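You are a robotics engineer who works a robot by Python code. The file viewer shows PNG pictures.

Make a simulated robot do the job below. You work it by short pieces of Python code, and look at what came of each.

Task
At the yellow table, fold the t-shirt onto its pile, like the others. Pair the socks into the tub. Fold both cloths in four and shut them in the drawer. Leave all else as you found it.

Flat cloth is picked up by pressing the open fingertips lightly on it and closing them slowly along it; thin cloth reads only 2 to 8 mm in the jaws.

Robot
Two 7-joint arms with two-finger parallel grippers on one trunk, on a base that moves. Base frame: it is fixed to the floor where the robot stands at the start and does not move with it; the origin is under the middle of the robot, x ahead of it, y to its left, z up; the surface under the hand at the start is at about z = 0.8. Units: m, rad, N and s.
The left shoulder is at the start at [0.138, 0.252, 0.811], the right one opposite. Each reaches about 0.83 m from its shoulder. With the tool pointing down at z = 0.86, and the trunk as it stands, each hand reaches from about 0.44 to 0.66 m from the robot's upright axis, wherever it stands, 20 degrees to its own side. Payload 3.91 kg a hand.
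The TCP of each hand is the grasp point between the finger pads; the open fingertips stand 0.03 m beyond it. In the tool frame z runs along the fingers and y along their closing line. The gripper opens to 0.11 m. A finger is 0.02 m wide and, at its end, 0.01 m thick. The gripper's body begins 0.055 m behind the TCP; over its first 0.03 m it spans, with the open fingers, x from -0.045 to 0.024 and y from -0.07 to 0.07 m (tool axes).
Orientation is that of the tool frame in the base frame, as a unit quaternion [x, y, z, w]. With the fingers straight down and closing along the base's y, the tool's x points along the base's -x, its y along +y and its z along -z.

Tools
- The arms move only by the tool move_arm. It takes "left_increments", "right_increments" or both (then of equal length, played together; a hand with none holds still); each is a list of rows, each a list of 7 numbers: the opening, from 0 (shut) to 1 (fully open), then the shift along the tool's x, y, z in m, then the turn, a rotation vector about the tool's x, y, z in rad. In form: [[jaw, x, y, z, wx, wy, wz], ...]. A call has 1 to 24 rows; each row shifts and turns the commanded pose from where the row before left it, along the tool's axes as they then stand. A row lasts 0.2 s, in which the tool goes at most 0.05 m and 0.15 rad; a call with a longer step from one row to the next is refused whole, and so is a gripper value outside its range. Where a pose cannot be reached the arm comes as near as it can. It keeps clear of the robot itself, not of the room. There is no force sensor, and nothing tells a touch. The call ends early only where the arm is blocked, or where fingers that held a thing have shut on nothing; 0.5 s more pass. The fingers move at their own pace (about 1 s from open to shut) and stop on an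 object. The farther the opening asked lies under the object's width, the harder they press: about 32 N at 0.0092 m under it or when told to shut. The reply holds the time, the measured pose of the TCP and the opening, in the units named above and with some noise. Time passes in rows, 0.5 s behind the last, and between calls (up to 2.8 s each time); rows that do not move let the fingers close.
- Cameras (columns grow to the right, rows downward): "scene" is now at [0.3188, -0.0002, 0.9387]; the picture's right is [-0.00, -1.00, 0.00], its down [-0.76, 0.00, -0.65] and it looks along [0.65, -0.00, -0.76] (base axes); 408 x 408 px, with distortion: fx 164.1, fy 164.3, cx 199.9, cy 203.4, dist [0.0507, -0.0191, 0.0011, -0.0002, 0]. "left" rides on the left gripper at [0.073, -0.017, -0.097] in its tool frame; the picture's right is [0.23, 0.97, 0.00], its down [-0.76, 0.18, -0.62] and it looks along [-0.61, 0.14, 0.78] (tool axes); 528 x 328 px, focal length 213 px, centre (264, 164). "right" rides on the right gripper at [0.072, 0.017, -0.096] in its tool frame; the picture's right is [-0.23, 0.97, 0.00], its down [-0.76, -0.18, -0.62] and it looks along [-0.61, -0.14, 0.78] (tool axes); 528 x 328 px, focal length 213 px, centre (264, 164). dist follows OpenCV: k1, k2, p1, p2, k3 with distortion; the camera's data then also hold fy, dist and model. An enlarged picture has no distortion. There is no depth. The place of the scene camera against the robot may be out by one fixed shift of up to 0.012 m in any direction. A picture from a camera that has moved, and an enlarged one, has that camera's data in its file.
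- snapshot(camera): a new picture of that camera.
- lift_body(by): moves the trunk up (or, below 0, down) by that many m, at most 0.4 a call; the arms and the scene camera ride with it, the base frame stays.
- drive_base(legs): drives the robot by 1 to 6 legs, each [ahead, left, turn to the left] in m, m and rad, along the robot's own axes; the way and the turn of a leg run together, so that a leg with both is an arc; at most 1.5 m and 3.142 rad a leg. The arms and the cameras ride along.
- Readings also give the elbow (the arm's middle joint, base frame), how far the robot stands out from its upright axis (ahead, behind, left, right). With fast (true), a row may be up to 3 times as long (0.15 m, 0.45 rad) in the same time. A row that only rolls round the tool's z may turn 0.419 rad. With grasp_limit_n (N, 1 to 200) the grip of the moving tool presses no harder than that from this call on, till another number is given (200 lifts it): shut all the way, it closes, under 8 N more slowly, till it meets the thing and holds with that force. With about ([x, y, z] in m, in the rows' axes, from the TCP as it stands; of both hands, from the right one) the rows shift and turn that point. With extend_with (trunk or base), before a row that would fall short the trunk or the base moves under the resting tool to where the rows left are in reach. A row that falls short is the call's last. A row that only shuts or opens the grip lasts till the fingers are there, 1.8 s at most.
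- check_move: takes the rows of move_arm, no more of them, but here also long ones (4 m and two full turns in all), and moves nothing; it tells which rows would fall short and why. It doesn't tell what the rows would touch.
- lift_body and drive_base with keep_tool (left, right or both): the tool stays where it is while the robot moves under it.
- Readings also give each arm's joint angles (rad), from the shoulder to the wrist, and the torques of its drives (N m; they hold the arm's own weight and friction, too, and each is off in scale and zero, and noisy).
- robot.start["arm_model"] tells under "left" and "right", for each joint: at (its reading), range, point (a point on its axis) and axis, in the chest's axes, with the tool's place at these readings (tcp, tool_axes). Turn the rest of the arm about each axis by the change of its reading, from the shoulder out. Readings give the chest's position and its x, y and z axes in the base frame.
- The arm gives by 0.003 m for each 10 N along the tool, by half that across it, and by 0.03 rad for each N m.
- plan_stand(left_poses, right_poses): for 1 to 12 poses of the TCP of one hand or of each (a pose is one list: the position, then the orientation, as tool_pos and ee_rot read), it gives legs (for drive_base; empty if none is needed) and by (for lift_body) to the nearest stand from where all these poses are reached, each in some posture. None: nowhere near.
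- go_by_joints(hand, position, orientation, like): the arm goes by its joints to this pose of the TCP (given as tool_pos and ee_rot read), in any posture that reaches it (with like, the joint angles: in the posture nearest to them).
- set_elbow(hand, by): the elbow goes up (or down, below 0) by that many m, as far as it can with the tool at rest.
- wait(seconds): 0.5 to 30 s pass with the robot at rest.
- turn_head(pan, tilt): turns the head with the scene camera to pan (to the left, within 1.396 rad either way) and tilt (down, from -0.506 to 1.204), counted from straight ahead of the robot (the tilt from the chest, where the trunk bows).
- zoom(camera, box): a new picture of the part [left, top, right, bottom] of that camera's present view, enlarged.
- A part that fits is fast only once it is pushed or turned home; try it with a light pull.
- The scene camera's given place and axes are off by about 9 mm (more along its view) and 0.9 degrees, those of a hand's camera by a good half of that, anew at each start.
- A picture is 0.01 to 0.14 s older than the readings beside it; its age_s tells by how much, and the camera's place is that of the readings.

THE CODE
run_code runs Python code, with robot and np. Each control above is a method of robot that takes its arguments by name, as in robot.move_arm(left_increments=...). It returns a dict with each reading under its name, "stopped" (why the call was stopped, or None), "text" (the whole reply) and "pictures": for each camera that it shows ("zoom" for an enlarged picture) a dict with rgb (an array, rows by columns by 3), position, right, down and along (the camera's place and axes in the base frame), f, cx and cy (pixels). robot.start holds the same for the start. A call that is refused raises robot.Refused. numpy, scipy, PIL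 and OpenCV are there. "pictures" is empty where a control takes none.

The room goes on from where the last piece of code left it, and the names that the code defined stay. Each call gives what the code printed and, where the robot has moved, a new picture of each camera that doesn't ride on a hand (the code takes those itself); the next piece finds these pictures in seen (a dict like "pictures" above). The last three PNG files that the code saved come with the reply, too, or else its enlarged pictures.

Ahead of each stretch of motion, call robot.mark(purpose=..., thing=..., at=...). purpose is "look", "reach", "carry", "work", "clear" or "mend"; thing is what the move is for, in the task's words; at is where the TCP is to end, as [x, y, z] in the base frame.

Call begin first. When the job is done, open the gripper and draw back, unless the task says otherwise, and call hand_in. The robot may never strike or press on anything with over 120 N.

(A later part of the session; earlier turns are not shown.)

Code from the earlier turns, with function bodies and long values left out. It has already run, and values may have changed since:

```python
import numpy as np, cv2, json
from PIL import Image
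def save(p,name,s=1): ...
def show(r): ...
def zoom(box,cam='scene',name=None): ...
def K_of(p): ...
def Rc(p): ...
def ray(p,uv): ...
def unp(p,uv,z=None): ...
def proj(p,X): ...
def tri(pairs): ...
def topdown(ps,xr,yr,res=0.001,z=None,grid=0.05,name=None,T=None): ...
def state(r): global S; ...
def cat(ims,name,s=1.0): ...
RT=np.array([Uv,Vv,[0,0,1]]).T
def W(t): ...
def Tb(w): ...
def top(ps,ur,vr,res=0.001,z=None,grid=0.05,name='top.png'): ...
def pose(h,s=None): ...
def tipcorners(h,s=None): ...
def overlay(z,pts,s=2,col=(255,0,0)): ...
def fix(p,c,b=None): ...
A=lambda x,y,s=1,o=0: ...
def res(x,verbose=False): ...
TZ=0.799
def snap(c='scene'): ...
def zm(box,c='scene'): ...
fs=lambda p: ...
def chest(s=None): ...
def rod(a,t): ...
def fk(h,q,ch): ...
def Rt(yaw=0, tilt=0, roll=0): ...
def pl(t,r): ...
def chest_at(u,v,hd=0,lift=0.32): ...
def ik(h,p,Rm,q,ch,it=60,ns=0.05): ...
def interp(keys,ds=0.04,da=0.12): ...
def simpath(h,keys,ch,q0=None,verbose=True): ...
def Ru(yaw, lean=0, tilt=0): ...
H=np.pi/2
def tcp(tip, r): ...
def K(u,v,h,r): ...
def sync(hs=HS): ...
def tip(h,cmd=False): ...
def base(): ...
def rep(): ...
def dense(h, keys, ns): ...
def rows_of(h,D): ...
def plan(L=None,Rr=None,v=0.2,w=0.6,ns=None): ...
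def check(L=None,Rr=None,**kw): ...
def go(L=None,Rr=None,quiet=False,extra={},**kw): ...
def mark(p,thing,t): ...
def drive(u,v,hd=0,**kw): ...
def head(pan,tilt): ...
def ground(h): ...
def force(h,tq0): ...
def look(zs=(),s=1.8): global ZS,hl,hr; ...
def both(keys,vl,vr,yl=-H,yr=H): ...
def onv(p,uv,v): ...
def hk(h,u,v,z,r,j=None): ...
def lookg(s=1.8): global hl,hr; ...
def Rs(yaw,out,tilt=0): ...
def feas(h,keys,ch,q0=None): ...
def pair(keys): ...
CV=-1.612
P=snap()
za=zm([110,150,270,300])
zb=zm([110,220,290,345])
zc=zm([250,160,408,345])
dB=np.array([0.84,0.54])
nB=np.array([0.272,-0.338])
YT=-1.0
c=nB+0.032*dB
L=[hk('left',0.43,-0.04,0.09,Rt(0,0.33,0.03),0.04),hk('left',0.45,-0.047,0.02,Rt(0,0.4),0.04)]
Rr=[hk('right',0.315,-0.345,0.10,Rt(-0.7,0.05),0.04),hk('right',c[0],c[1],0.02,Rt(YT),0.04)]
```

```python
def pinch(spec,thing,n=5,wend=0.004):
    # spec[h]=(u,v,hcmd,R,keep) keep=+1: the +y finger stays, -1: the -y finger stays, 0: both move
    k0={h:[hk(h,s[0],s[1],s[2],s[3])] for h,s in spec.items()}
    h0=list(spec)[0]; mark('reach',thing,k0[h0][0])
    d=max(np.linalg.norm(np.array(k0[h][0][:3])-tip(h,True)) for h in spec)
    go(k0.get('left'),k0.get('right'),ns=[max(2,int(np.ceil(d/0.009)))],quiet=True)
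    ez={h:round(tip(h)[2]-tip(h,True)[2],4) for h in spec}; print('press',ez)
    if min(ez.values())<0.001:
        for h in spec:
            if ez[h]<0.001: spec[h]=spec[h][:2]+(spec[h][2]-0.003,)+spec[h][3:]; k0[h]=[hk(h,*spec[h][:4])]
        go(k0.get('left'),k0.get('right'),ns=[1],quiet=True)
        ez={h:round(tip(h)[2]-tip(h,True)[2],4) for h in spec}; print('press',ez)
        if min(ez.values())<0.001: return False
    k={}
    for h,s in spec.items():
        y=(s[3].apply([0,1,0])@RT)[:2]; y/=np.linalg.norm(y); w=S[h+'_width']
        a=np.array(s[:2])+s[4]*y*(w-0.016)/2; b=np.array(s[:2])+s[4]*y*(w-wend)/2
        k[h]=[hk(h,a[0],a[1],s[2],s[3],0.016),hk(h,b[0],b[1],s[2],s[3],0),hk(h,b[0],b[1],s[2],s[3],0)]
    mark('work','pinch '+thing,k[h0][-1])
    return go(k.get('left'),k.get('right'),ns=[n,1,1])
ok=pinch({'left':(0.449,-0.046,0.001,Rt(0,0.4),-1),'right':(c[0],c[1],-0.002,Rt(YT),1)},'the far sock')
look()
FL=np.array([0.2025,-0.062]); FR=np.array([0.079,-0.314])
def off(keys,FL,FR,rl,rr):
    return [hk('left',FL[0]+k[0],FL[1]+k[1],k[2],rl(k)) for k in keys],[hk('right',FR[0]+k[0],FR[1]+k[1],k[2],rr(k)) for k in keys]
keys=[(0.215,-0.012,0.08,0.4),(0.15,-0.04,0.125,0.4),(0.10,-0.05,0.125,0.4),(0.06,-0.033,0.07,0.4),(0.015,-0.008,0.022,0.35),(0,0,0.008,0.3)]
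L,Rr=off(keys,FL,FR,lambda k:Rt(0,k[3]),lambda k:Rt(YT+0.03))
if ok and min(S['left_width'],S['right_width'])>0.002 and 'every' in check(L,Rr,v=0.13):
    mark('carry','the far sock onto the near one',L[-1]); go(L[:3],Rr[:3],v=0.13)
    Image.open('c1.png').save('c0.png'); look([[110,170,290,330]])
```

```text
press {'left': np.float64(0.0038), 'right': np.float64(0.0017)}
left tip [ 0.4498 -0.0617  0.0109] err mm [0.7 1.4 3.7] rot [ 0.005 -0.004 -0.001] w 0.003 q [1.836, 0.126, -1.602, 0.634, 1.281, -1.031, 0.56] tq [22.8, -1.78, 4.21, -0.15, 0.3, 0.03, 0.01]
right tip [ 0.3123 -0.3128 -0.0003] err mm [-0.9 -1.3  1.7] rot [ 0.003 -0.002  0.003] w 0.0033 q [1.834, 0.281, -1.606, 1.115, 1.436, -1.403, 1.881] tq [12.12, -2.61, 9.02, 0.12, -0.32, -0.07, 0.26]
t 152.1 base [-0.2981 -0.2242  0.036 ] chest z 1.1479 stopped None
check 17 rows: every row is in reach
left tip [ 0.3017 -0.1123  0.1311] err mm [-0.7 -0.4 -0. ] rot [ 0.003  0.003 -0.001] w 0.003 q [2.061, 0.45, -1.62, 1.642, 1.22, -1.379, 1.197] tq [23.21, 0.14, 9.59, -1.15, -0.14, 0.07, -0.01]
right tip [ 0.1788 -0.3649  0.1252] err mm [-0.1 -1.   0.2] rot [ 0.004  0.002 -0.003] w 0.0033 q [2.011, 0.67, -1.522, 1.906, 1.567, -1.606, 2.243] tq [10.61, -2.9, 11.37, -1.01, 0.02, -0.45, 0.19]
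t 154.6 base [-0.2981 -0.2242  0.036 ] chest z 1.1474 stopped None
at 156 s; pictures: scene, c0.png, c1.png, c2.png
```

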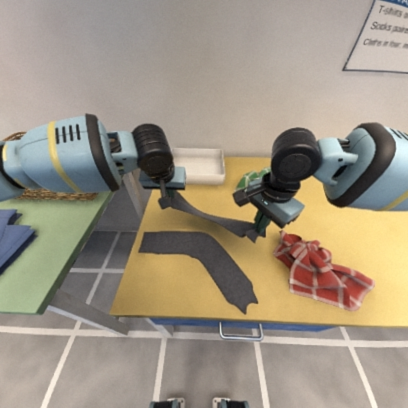

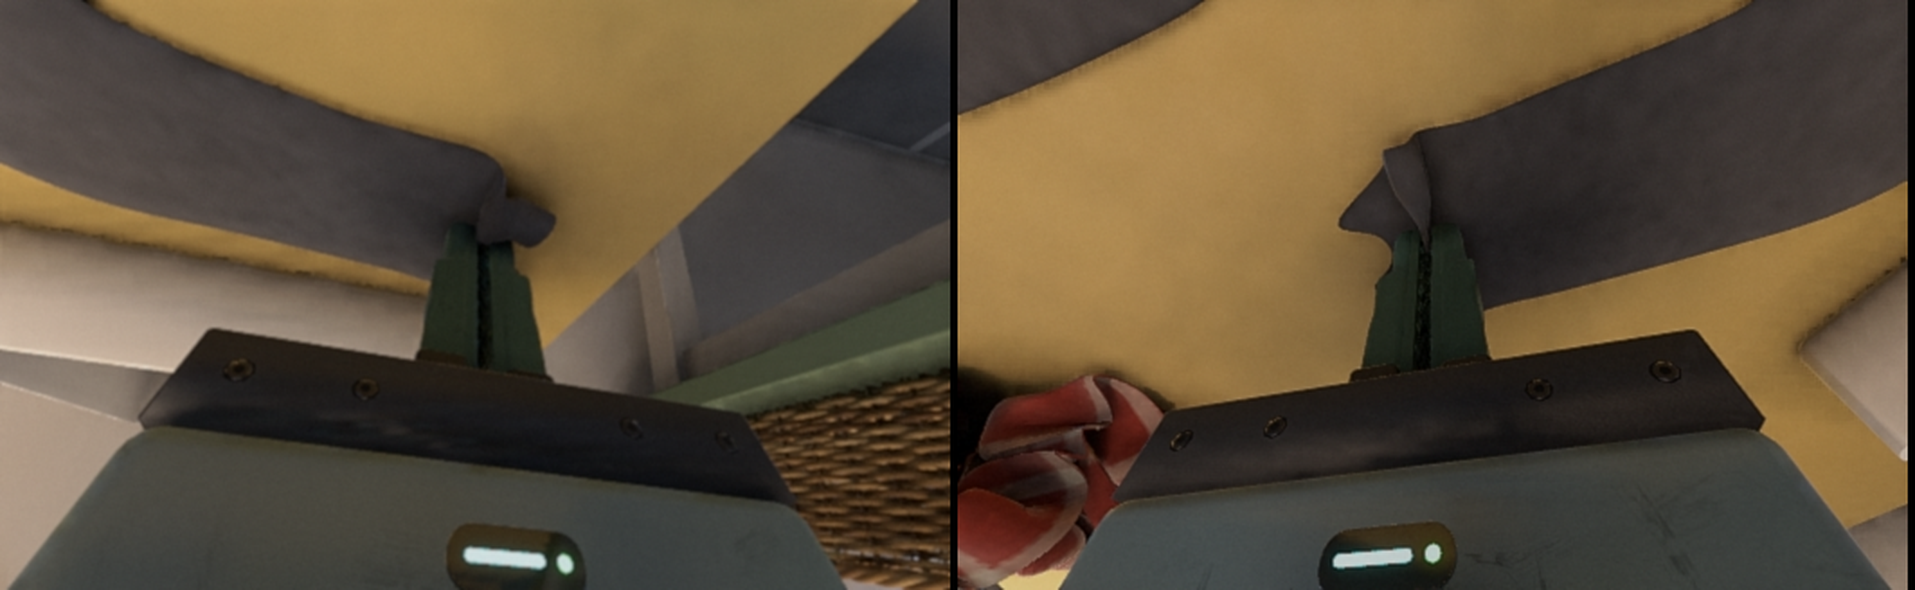

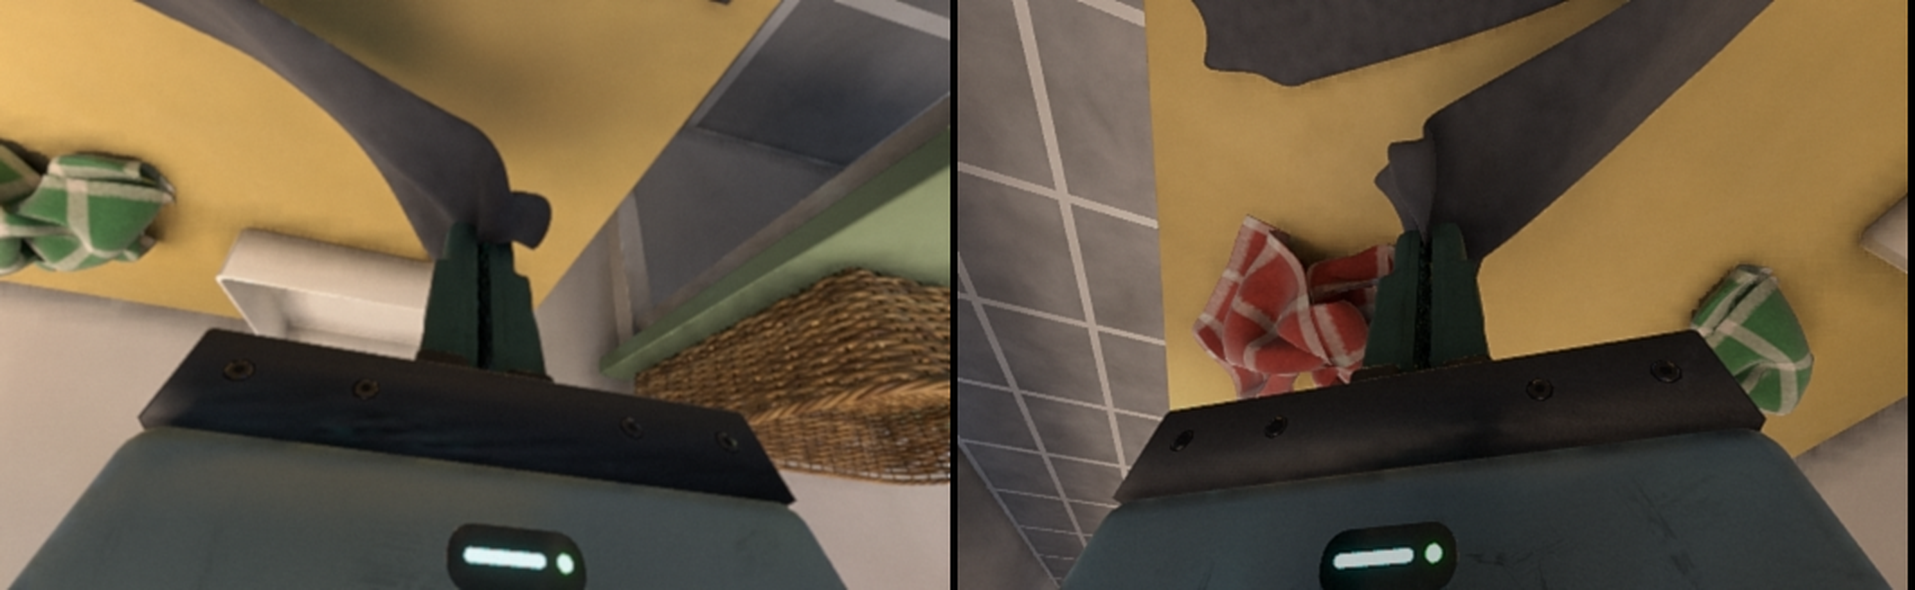

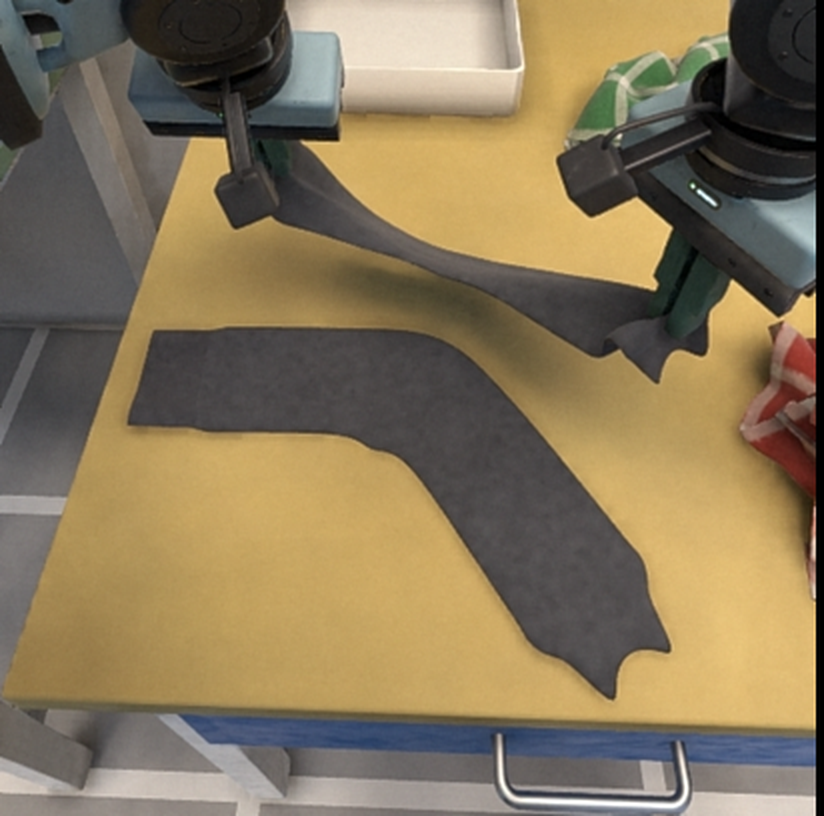

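```python
keys=[(0.042,-0.023,0.092,0.38),(0.012,-0.006,0.04,0.33),(0,0,0.009,0.3)]
L,Rr=off(keys,FL,FR,lambda k:Rt(0,k[3]),lambda k:Rt(YT+0.03))
if 'every' in check(L,Rr,v=0.1):
    go(L,Rr,v=0.1)
    z1=zm([110,190,290,340])
    mark('clear','the far sock',(0.22,-0.03,0.1))
    dA=np.array([0.82,0.57]); a=FR-0.014*dA; b_=FR-0.03*dA
    go([hk('left',FL[0],FL[1]+0.014,0.012,Rt(0,0.3),0.03),hk('left',FL[0],FL[1]+0.03,0.035,Rt(0,0.3),0.032),hk('left',0.21,0.0,0.11,Rt(0,0.2),0.04)],
       [hk('right',a[0],a[1],0.012,Rt(YT+0.03),0.03),hk('right',b_[0],b_[1],0.035,Rt(YT+0.03),0.032),hk('right',0.07,-0.36,0.09,Rt(YT+0.03),0.04)],ns=[2,2,3])
    look(); P=snap(); za=zm([110,190,290,340]); cat([z1,za],'c2.png',2); top([P,za],(-0.02,0.35),(-0.45,0.05),res=0.0005)
```

```text
check 10 rows: every row is in reach
left tip [ 0.202  -0.0627  0.0155] err mm [-0.5 -0.6  0.2] rot [-0.003 -0.001  0.003] w 0.003 q [1.892, 0.663, -1.749, 1.963, 1.059, -1.297, 1.37] tq [19.04, 0.56, 8.12, 0.01, -0.15, 0.07, -0.04]
right tip [ 0.0785 -0.3144  0.009 ] err mm [-0.5 -0.5 -0. ] rot [ 0.003  0.001 -0.   ] w 0.0033 q [1.819, 0.571, -1.702, 2.138, 1.281, -1.459, 2.601] tq [9.19, -1.42, 10.47, 1.83, 0.01, -0.31, 0.17]
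t 158.0 base [-0.2981 -0.2242  0.036 ] chest z 1.1464 stopped None
left tip [ 0.209  -0.0009  0.1153] err mm [-0.9 -0.9 -0.9] rot [-0.001  0.002  0.002] w 0.0399 q [2.075, 0.819, -1.642, 1.95, 1.401, -1.428, 1.115] tq [20.49, -0.55, 9.19, -1.39, -0.01, -0.03, -0.02]
right tip [ 0.0698 -0.3608  0.0906] err mm [-0.1 -0.7  0.6] rot [-0.004  0.    -0.003] w 0.0399 q [1.95, 0.735, -1.578, 2.293, 1.478, -1.569, 2.567] tq [8.73, -2.87, 10.09, 0.23, -0.12, -0.35, 0.27]
t 160.6 base [-0.2981 -0.2242  0.036 ] chest z 1.1465 stopped None
at 161 s; pictures: scene, c1.png, c2.png, top.png
```

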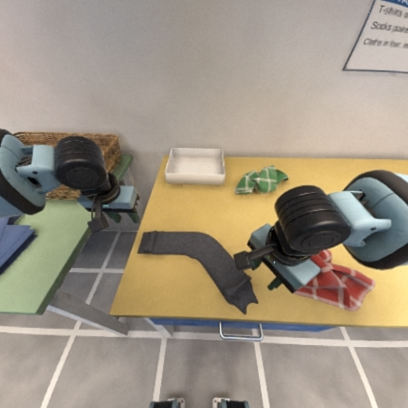

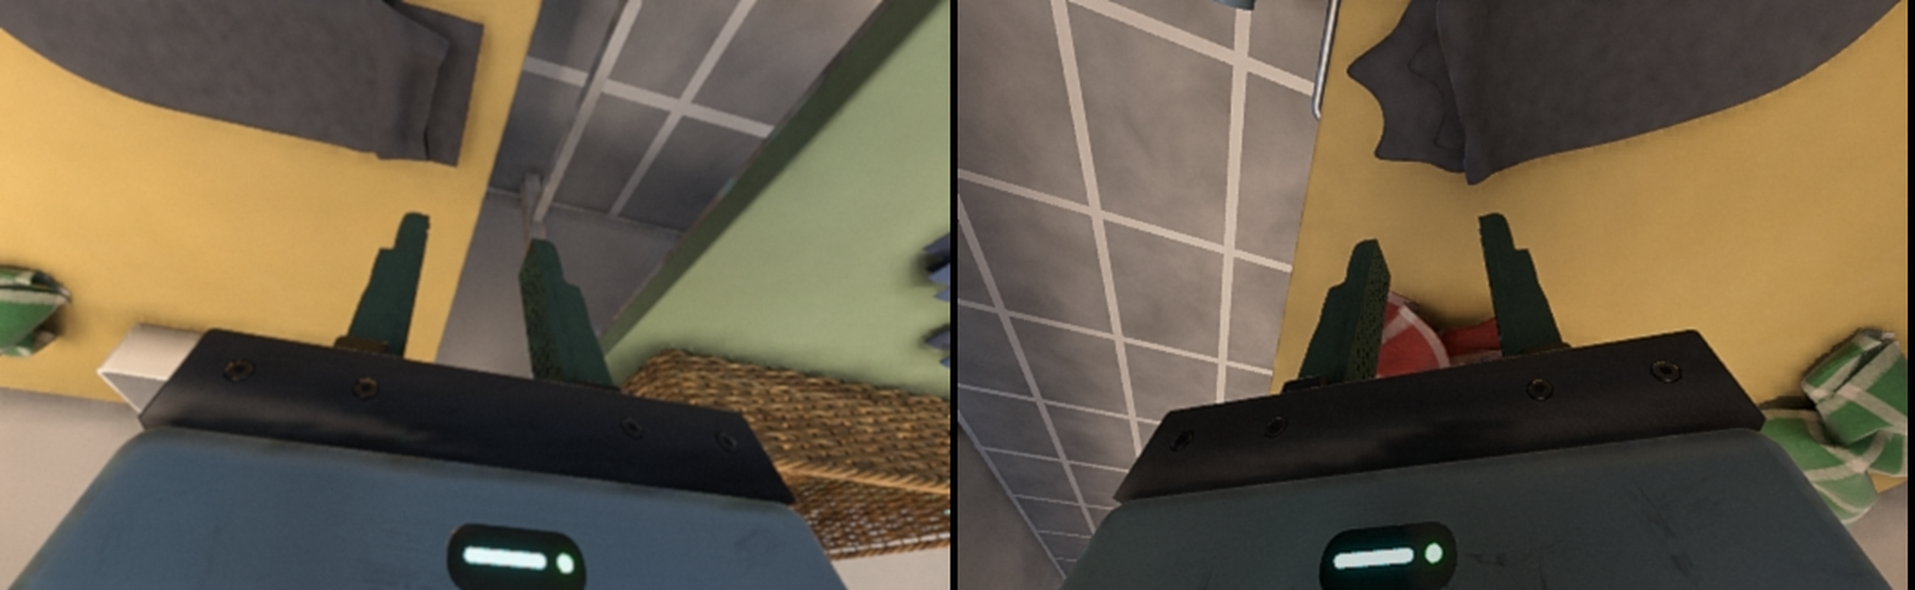

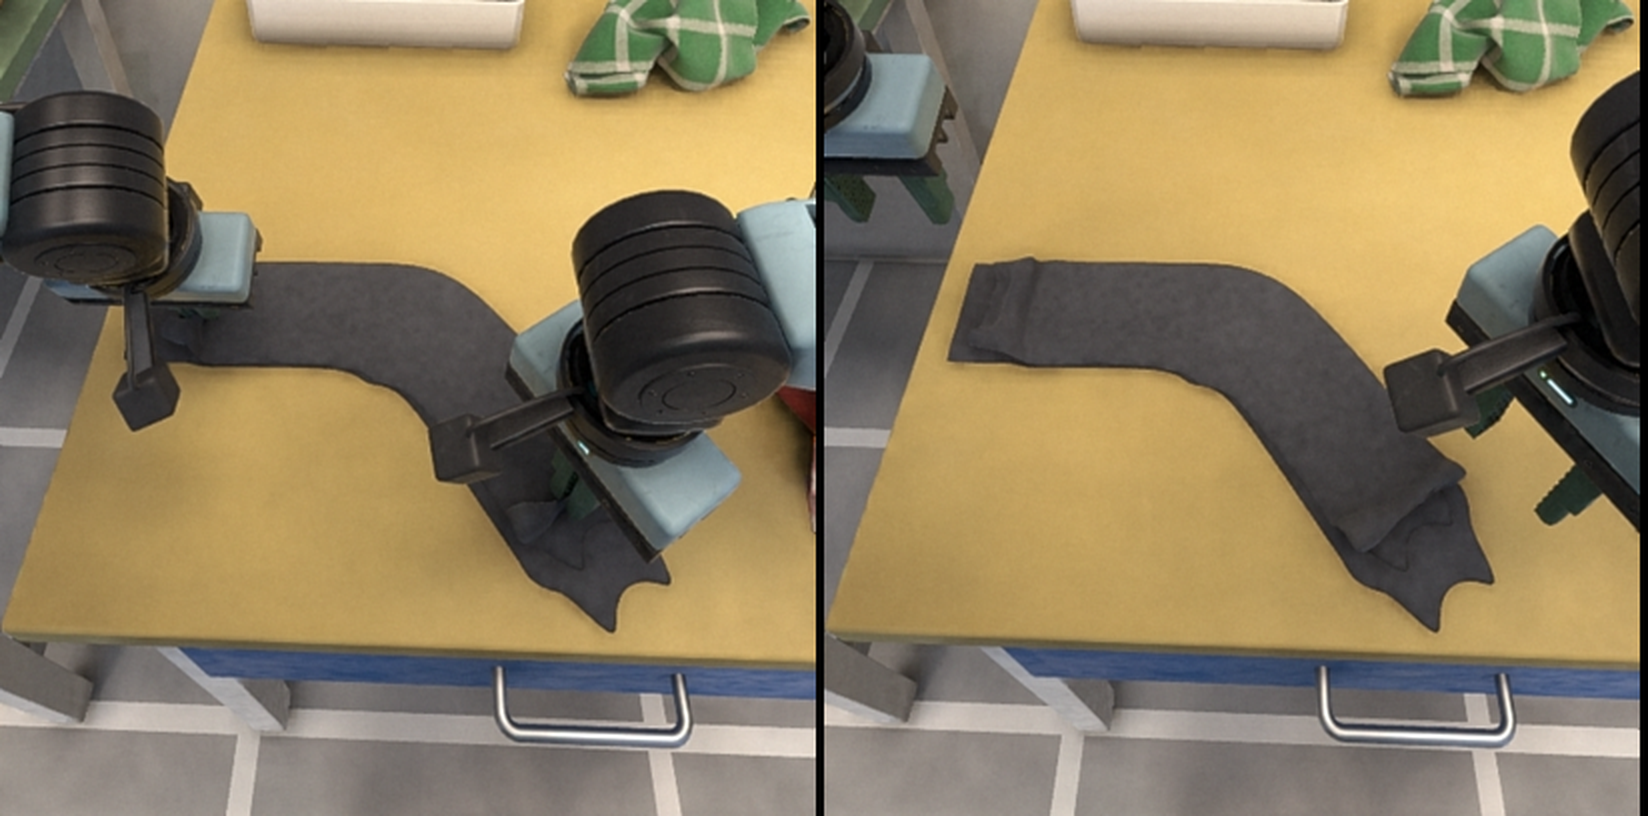

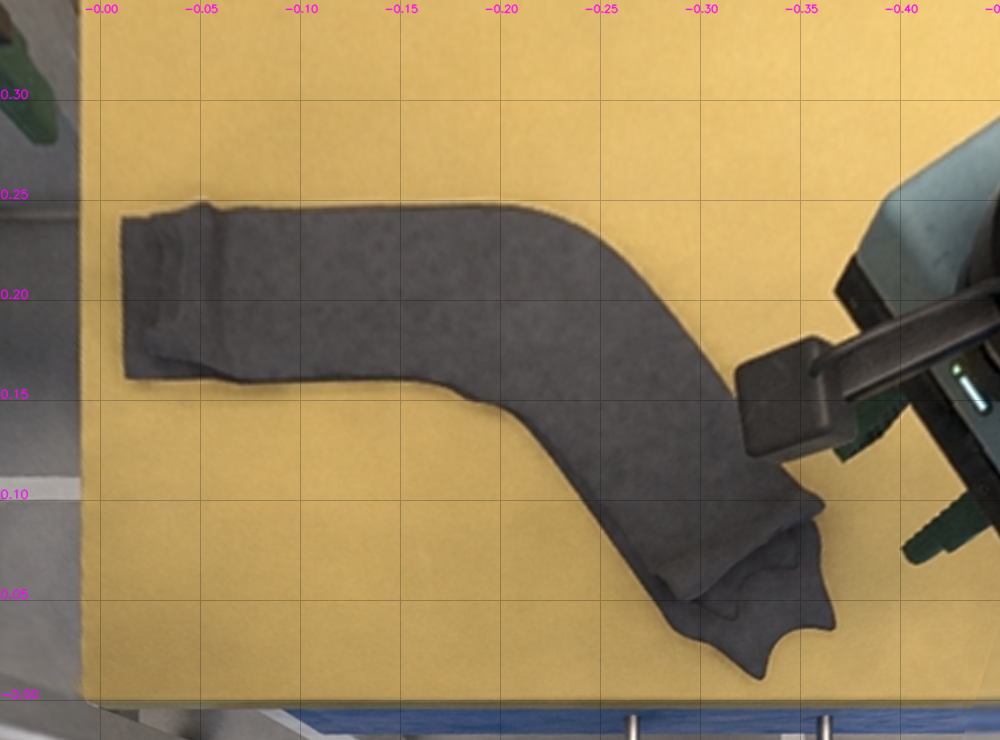

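```python
c=np.array([0.0655,-0.3235]); RY=Rt(YT+0.03)
mark('reach','the socks: both toes',(c[0],c[1],0))
go([hk('left',0.22,0.07,0.12,Rt(0,0.15),0.045),hk('left',0.22,0.12,0.12,Rt(0,0.1),0.05)],[hk('right',c[0],c[1]-0.012,0.055,RY,0.055),hk('right',c[0],c[1],0.018,RY,0.055)],ns=[3,3],quiet=True)
ok=pinch({'right':(c[0],c[1],-0.002,Rt(YT+0.03,0,-0.03),1)},'the socks: both toes',n=6,wend=0.007)
look()
p0=tip('right',True)[:2]; p1=np.array([0.201,-0.087]); m=(p0+p1)/2; rad=np.linalg.norm(p1-p0)/2; e=(p1-p0)/(2*rad)
Rr=[]
for a,k in ((35,0.92),(75,0.85),(115,0.87),(150,0.95),(173,1.0)):
    a=np.radians(a); q=m-e*rad*k*np.cos(a)
    Rr.append(hk('right',q[0],q[1],rad*k*np.sin(a)+0.004,Rt((YT+0.03)*(1-a/np.radians(173)))))
if ok and 'every' in check(None,Rr,v=0.14):
    mark('work','fold the pair of socks',Rr[-1]); go(None,Rr[:1],v=0.12)
    Image.open('c1.png').save('c0.png'); look([[110,190,290,340]])
```

```text
press {'right': np.float64(0.003)}
left tip [0.2188 0.1192 0.1256] err mm [-1.3 -0.8 -0.7] rot [-0.002 -0.004  0.   ] w 0.0501 q [2.075, 1.018, -1.621, 1.78, 1.522, -1.475, 0.733] tq [19.0, -0.34, 9.1, -1.0, 0.0, -0.02, 0.05]
right tip [ 0.0838 -0.3111  0.0015] err mm [-1.4 -1.1  3.5] rot [ 0.004 -0.002 -0.001] w 0.006 q [1.777, 0.571, -1.698, 2.122, 1.222, -1.443, 2.592] tq [8.38, -2.25, 7.65, -0.04, -0.42, -0.15, 0.25]
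t 164.9 base [-0.2981 -0.2242  0.036 ] chest z 1.1498 stopped None
check 14 rows: every row is in reach
left tip [0.2192 0.119  0.1255] err mm [-0.9 -0.9 -0.8] rot [-0.002 -0.002  0.   ] w 0.0501 q [2.08, 1.018, -1.618, 1.784, 1.525, -1.48, 0.733] tq [18.92, -0.44, 9.14, -0.85, 0.0, 0.02, 0.06]
right tip [ 0.099  -0.2838  0.0711] err mm [-0.3 -1.3  0.8] rot [ 0.001  0.002 -0.002] w 0.006 q [1.922, 0.478, -1.604, 2.063, 1.443, -1.541, 2.4] tq [10.22, -2.2, 11.35, 0.83, -0.17, -0.34, 0.18]
t 166.3 base [-0.2981 -0.2242  0.036 ] chest z 1.1477 stopped None
at 166 s; pictures: scene, c0.png, c1.png, c2.png
```

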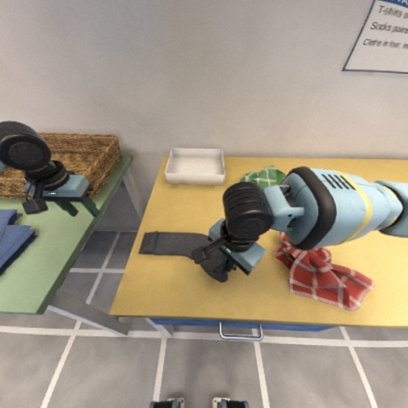

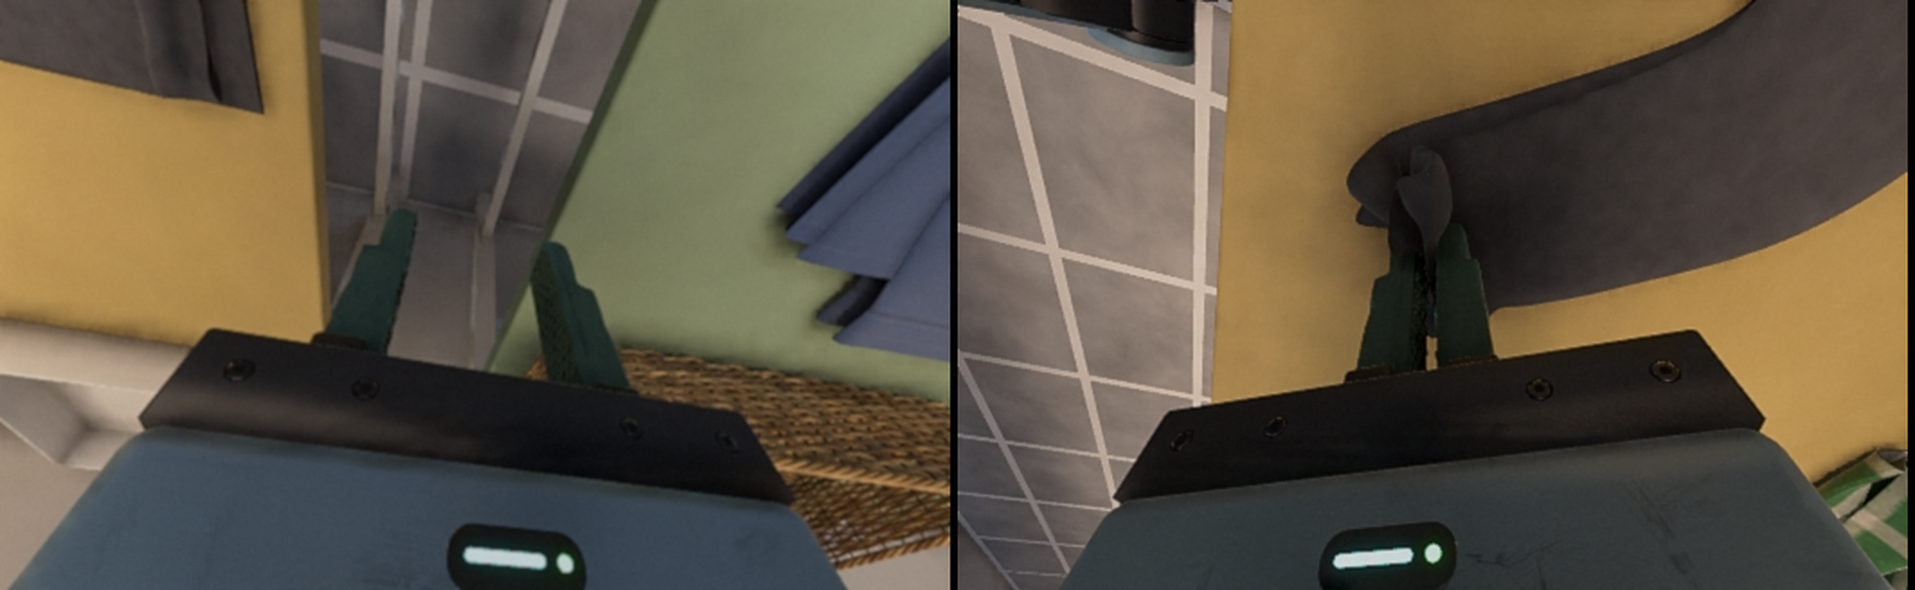

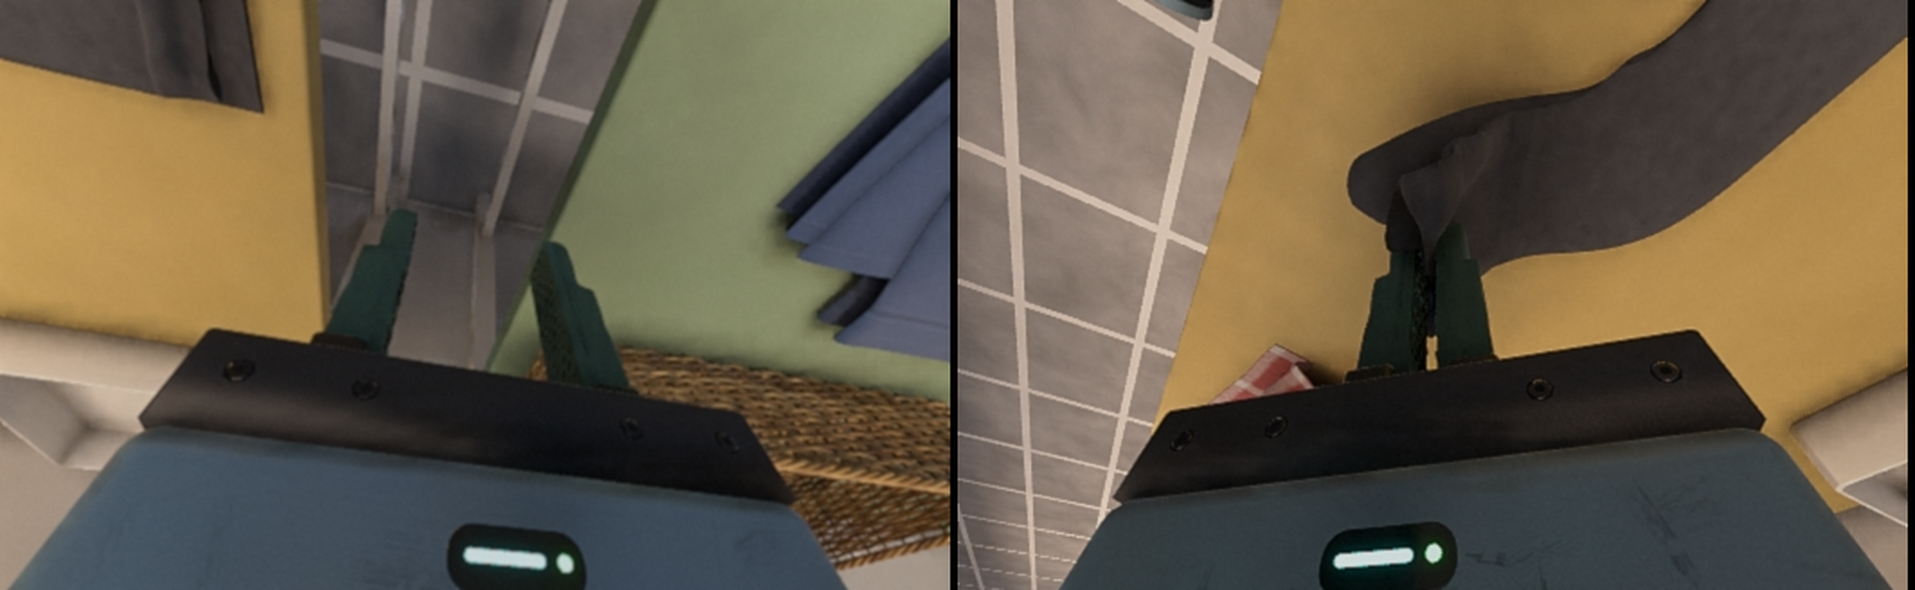

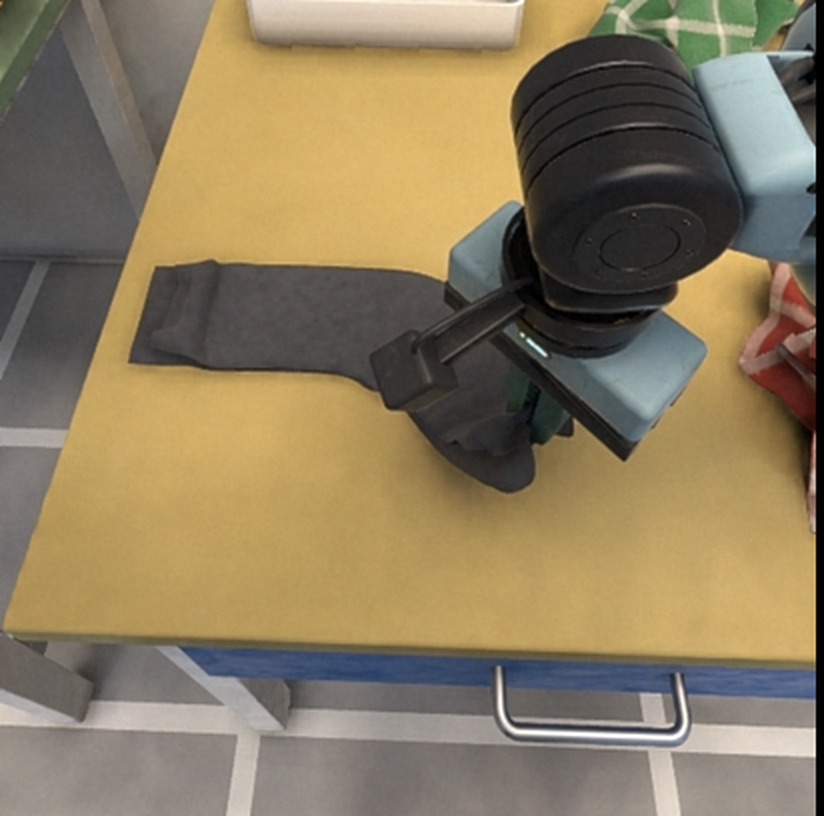

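```python
Rr[-1]=hk('right',0.2,-0.085,0.016,Rt(0,0,0.2))
Rr[-2]=Rr[-2][:3]+(Rt(-0.13,0,0.1),None)
go(None,Rr[1:],v=0.13)
z1=zm([110,190,290,340])
mark('clear','the socks',(0.2,-0.2,0.1))
go(None,[hk('right',0.2,-0.072,0.02,Rt(0,0,0.15),0.032),hk('right',0.2,-0.05,0.04,Rt(0,0,0.1),0.032),hk('right',0.2,-0.12,0.10,Rt(-0.1,0,0),0.04),hk('right',0.185,-0.25,0.09,Rt(-0.4,0,0),0.045)],ns=[2,2,3,4])
look(); P=snap(); za=zm([110,190,290,340]); cat([z1,za],'c2.png',2); top([P,za],(-0.02,0.35),(-0.45,0.05),res=0.0005,z=TZ+0.005)
```

```text
STOP None 0.02492051095630689
time: 169.0
left_tool_pos: [0.6916, 0.4657, 0.9545]
left_ee_rot: [-0.054, 0.997, 0.002, 0.051]
left_width: 0.0501
left_joint angles: [2.084, 1.019, -1.616, 1.784, 1.525, -1.482, 0.735]
left_joint torques: [18.14, -0.26, 8.84, -0.85, 0.02, 0.01, 0.02]
left_elbow: [0.4052, 0.619, 1.1462]
right_tool_pos: [0.6962, 0.2575, 0.8673]
right_ee_rot: [-0.021, 0.997, -0.077, 0.003]
right_width: 0.006
right_joint angles: [1.911, -0.298, -1.679, 0.911, 1.478, -1.592, 1.321]
right_joint torques: [12.15, -3.83, 9.05, -0.23, -0.16, -0.43, 0.22]
right_elbow: [0.602, -0.005, 1.0959]
right hand out of reach, approached as far as the arm can: row 11 (row 11: the arm would meet the robot's body; short by 0.007 m 
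left tip [0.2191 0.1187 0.1257] err mm [-0.9 -1.2 -0.6] rot [-0.002 -0.002  0.   ] w 0.0501 q [2.084, 1.019, -1.616, 1.784, 1.525, -1.482, 0.735] tq [18.14, -0.26, 8.84, -0.85, 0.02, 0.01, 0.02]
right tip [ 0.198  -0.0933  0.0387] err mm [-1.8 -9.7 22.9] rot [ 0.046 -0.004 -0.066] w 0.006 q [1.911, -0.298, -1.679, 0.911, 1.478, -1.592, 1.321] tq [12.15, -3.83, 9.05, -0.23, -0.16, -0.43, 0.22]
t 169.0 base [-0.2981 -0.2242  0.036 ] chest z 1.1469 stopped None
STOP None 0.16995463380503686
time: 169.8
left_tool_pos: [0.6915, 0.466, 0.9543]
left_ee_rot: [-0.054, 0.997, 0.002, 0.051]
left_width: 0.0501
left_joint angles: [2.084, 1.019, -1.616, 1.784, 1.525, -1.482, 0.733]
left_joint torques: [19.01, -0.13, 8.99, -1.13, 0.02, 0.01, 0.06]
left_elbow: [0.4052, 0.619, 1.1462]
right_tool_pos: [0.6961, 0.2576, 0.8674]
right_ee_rot: [-0.025, 0.997, -0.077, 0.003]
right_width: 0.0159
right_joint angles: [1.911, -0.298, -1.679, 0.913, 1.478, -1.59, 1.314]
right_joint torques: [12.12, -4.34, 9.01, -0.86, -0.14, -0.53, 0.24]
right_elbow: [0.602, -0.005, 1.0959]
right hand out of reach, approached as far as the arm can: row 1 (row 1: the arm would meet the robot's body; short by 0.018 m and
left tip [0.2191 0.119  0.1255] err mm [-1.  -0.9 -0.8] rot [-0.002 -0.002  0.   ] w 0.0501 q [2.084, 1.019, -1.616, 1.784, 1.525, -1.482, 0.733] tq [19.01, -0.13, 8.99, -1.13, 0.02, 0.01, 0.06]
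right tip [ 0.1979 -0.0932  0.0388] err mm [ 13.1 161.4 -51.6] rot [-0.151  0.033  0.341] w 0.0159 q [1.911, -0.298, -1.679, 0.913, 1.478, -1.59, 1.314] tq [12.12, -4.34, 9.01, -0.86, -0.14, -0.53, 0.24]
t 169.8 base [-0.2981 -0.2242  0.036 ] chest z 1.1469 stopped None
at 170 s; pictures: scene, c1.png, c2.png, top.png
```

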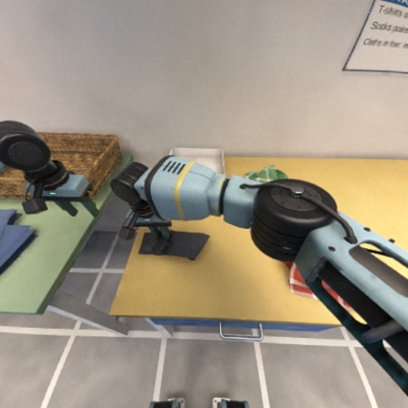

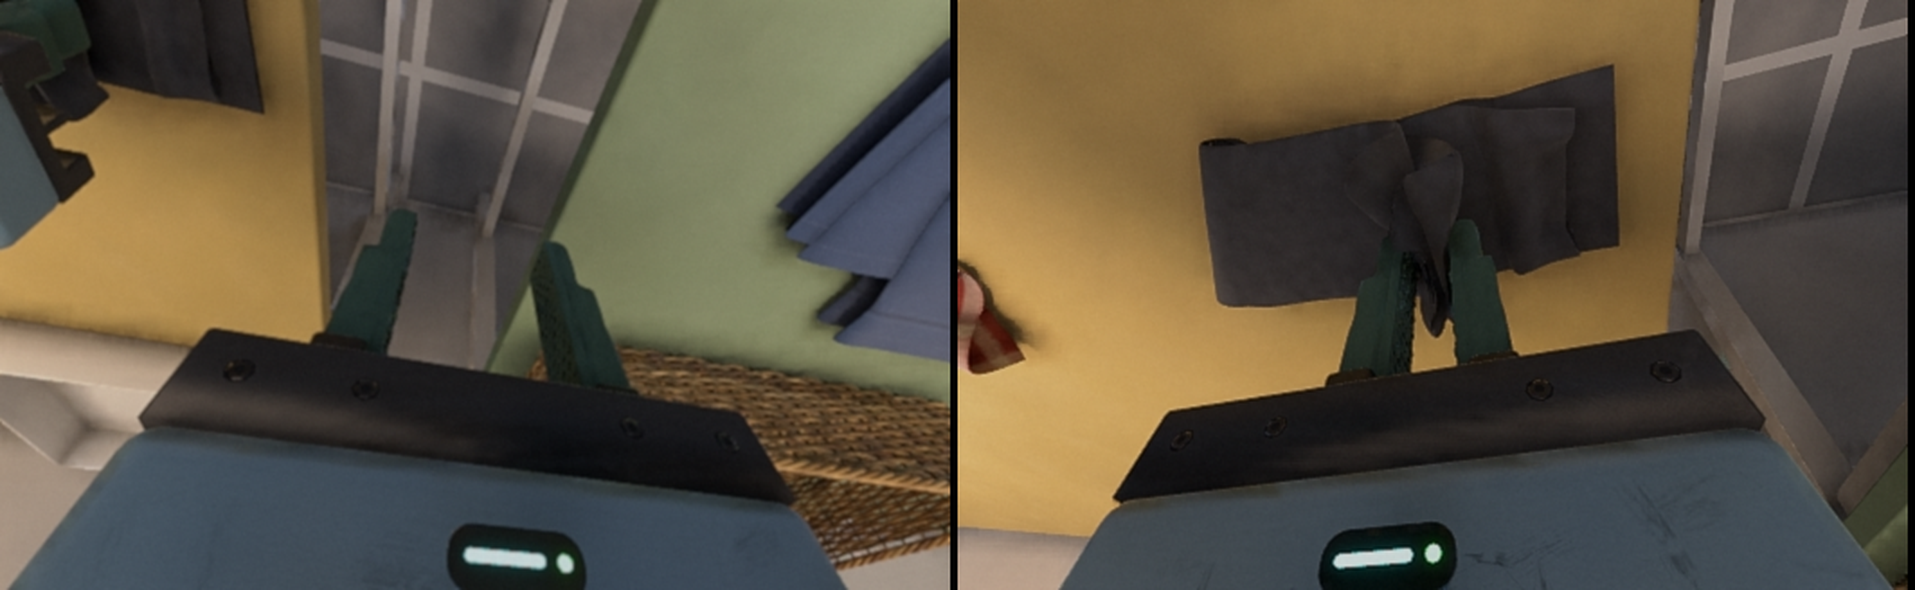

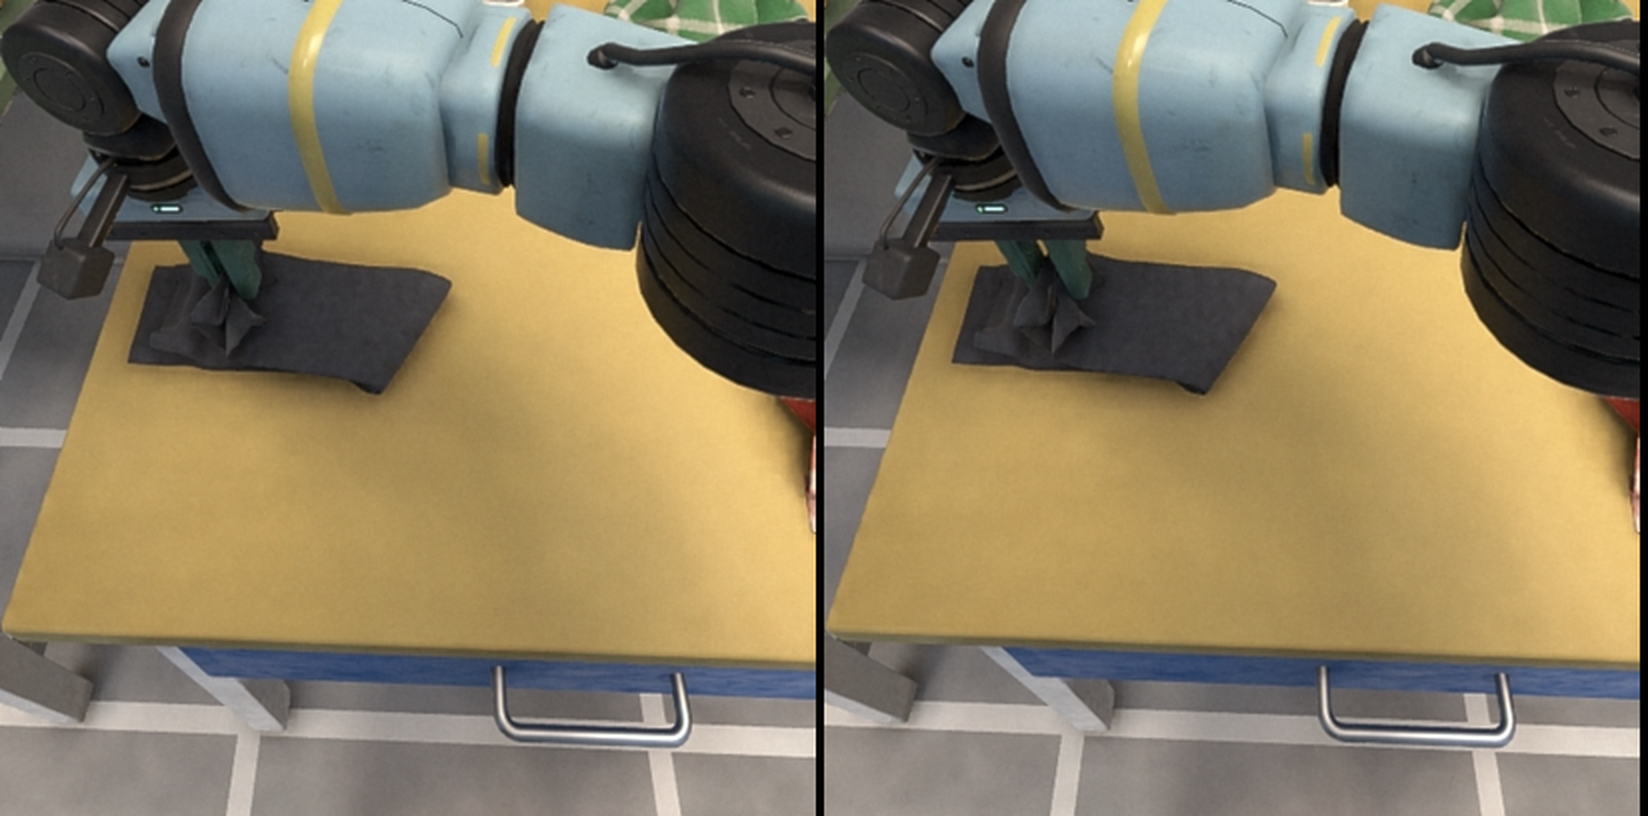

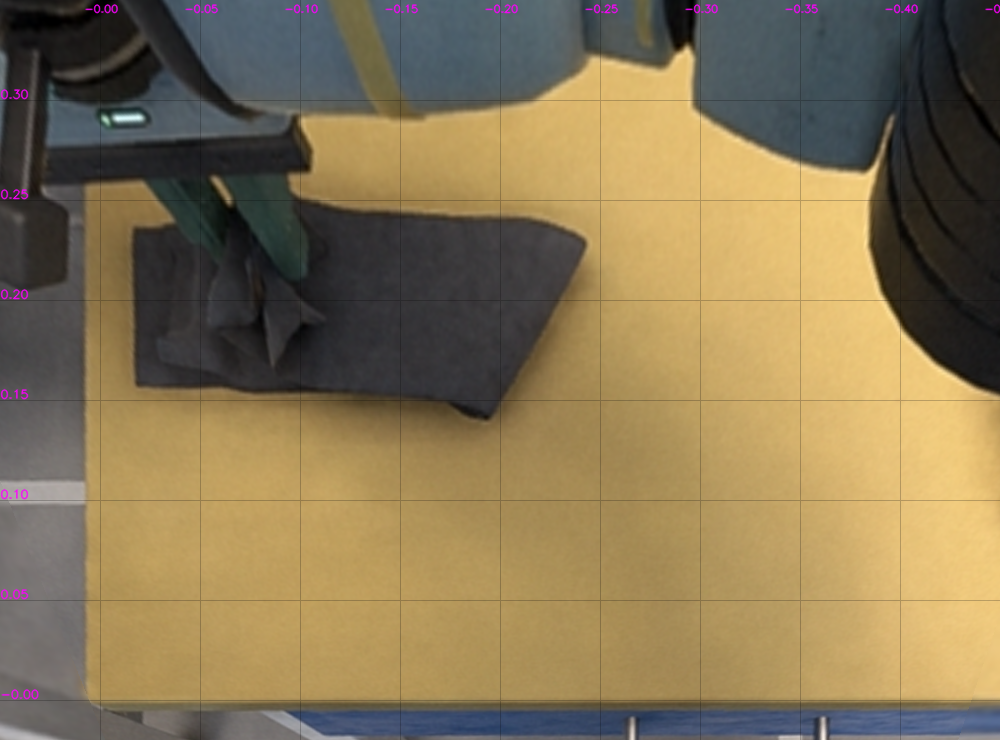

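```python
_go=go
def go(L=None,Rr=None,quiet=False,extra={},force_=False,**kw):
    if not force_:
        D,rows=plan(L,Rr,**kw); N=len(next(iter(D.values()))); st=int(np.ceil(N/24)); idx=list(range(N-1,-1,-st))[::-1]
        t=robot.check_move(**{h+'_increments':rows_of(h,[D[h][i] for i in idx]) for h in D})['text']
        if 'every row' not in t: raise RuntimeError('not moved (%d rows): '%N+t)
    if not _go(L,Rr,quiet,extra,**kw): raise RuntimeError('stopped')
    return True
sync(['right'])
mark('clear','the socks',(0.185,-0.25,0.08))
go(None,[hk('right',0.199,-0.078,0.03,Rt(0,0,-0.1),0.036),hk('right',0.2,-0.04,0.032,Rt(0,0,-0.35),0.036),hk('right',0.2,-0.07,0.09,Rt(-0.1,0,-0.3),0.04),hk('right',0.185,-0.24,0.08,Rt(-0.4,0,0),0.045)],ns=[2,3,2,5])
look(); P=snap(); za=zm([110,190,290,340]); cat([za],'c2.png',2); top([P,za],(-0.02,0.35),(-0.45,0.05),res=0.0005,z=TZ+0.005)
```

```text
left tip [0.219  0.1191 0.1254] err mm [-1.1 -0.8 -0.9] rot [-0.002 -0.002  0.   ] w 0.0501 q [2.08, 1.018, -1.618, 1.784, 1.525, -1.48, 0.733] tq [19.17, -0.8, 8.93, -1.17, -0.02, -0.03, 0.09]
right tip [ 0.1835 -0.2405  0.0799] err mm [-1.3 -0.4 -0.1] rot [-0.001  0.004 -0.005] w 0.045 q [1.967, 0.307, -1.604, 1.667, 1.504, -1.525, 1.801] tq [12.06, -3.39, 11.47, -0.88, -0.06, -0.44, 0.17]
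t 172.9 base [-0.2981 -0.2242  0.036 ] chest z 1.1479 stopped None
at 173 s; pictures: scene, c1.png, c2.png, top.png
```

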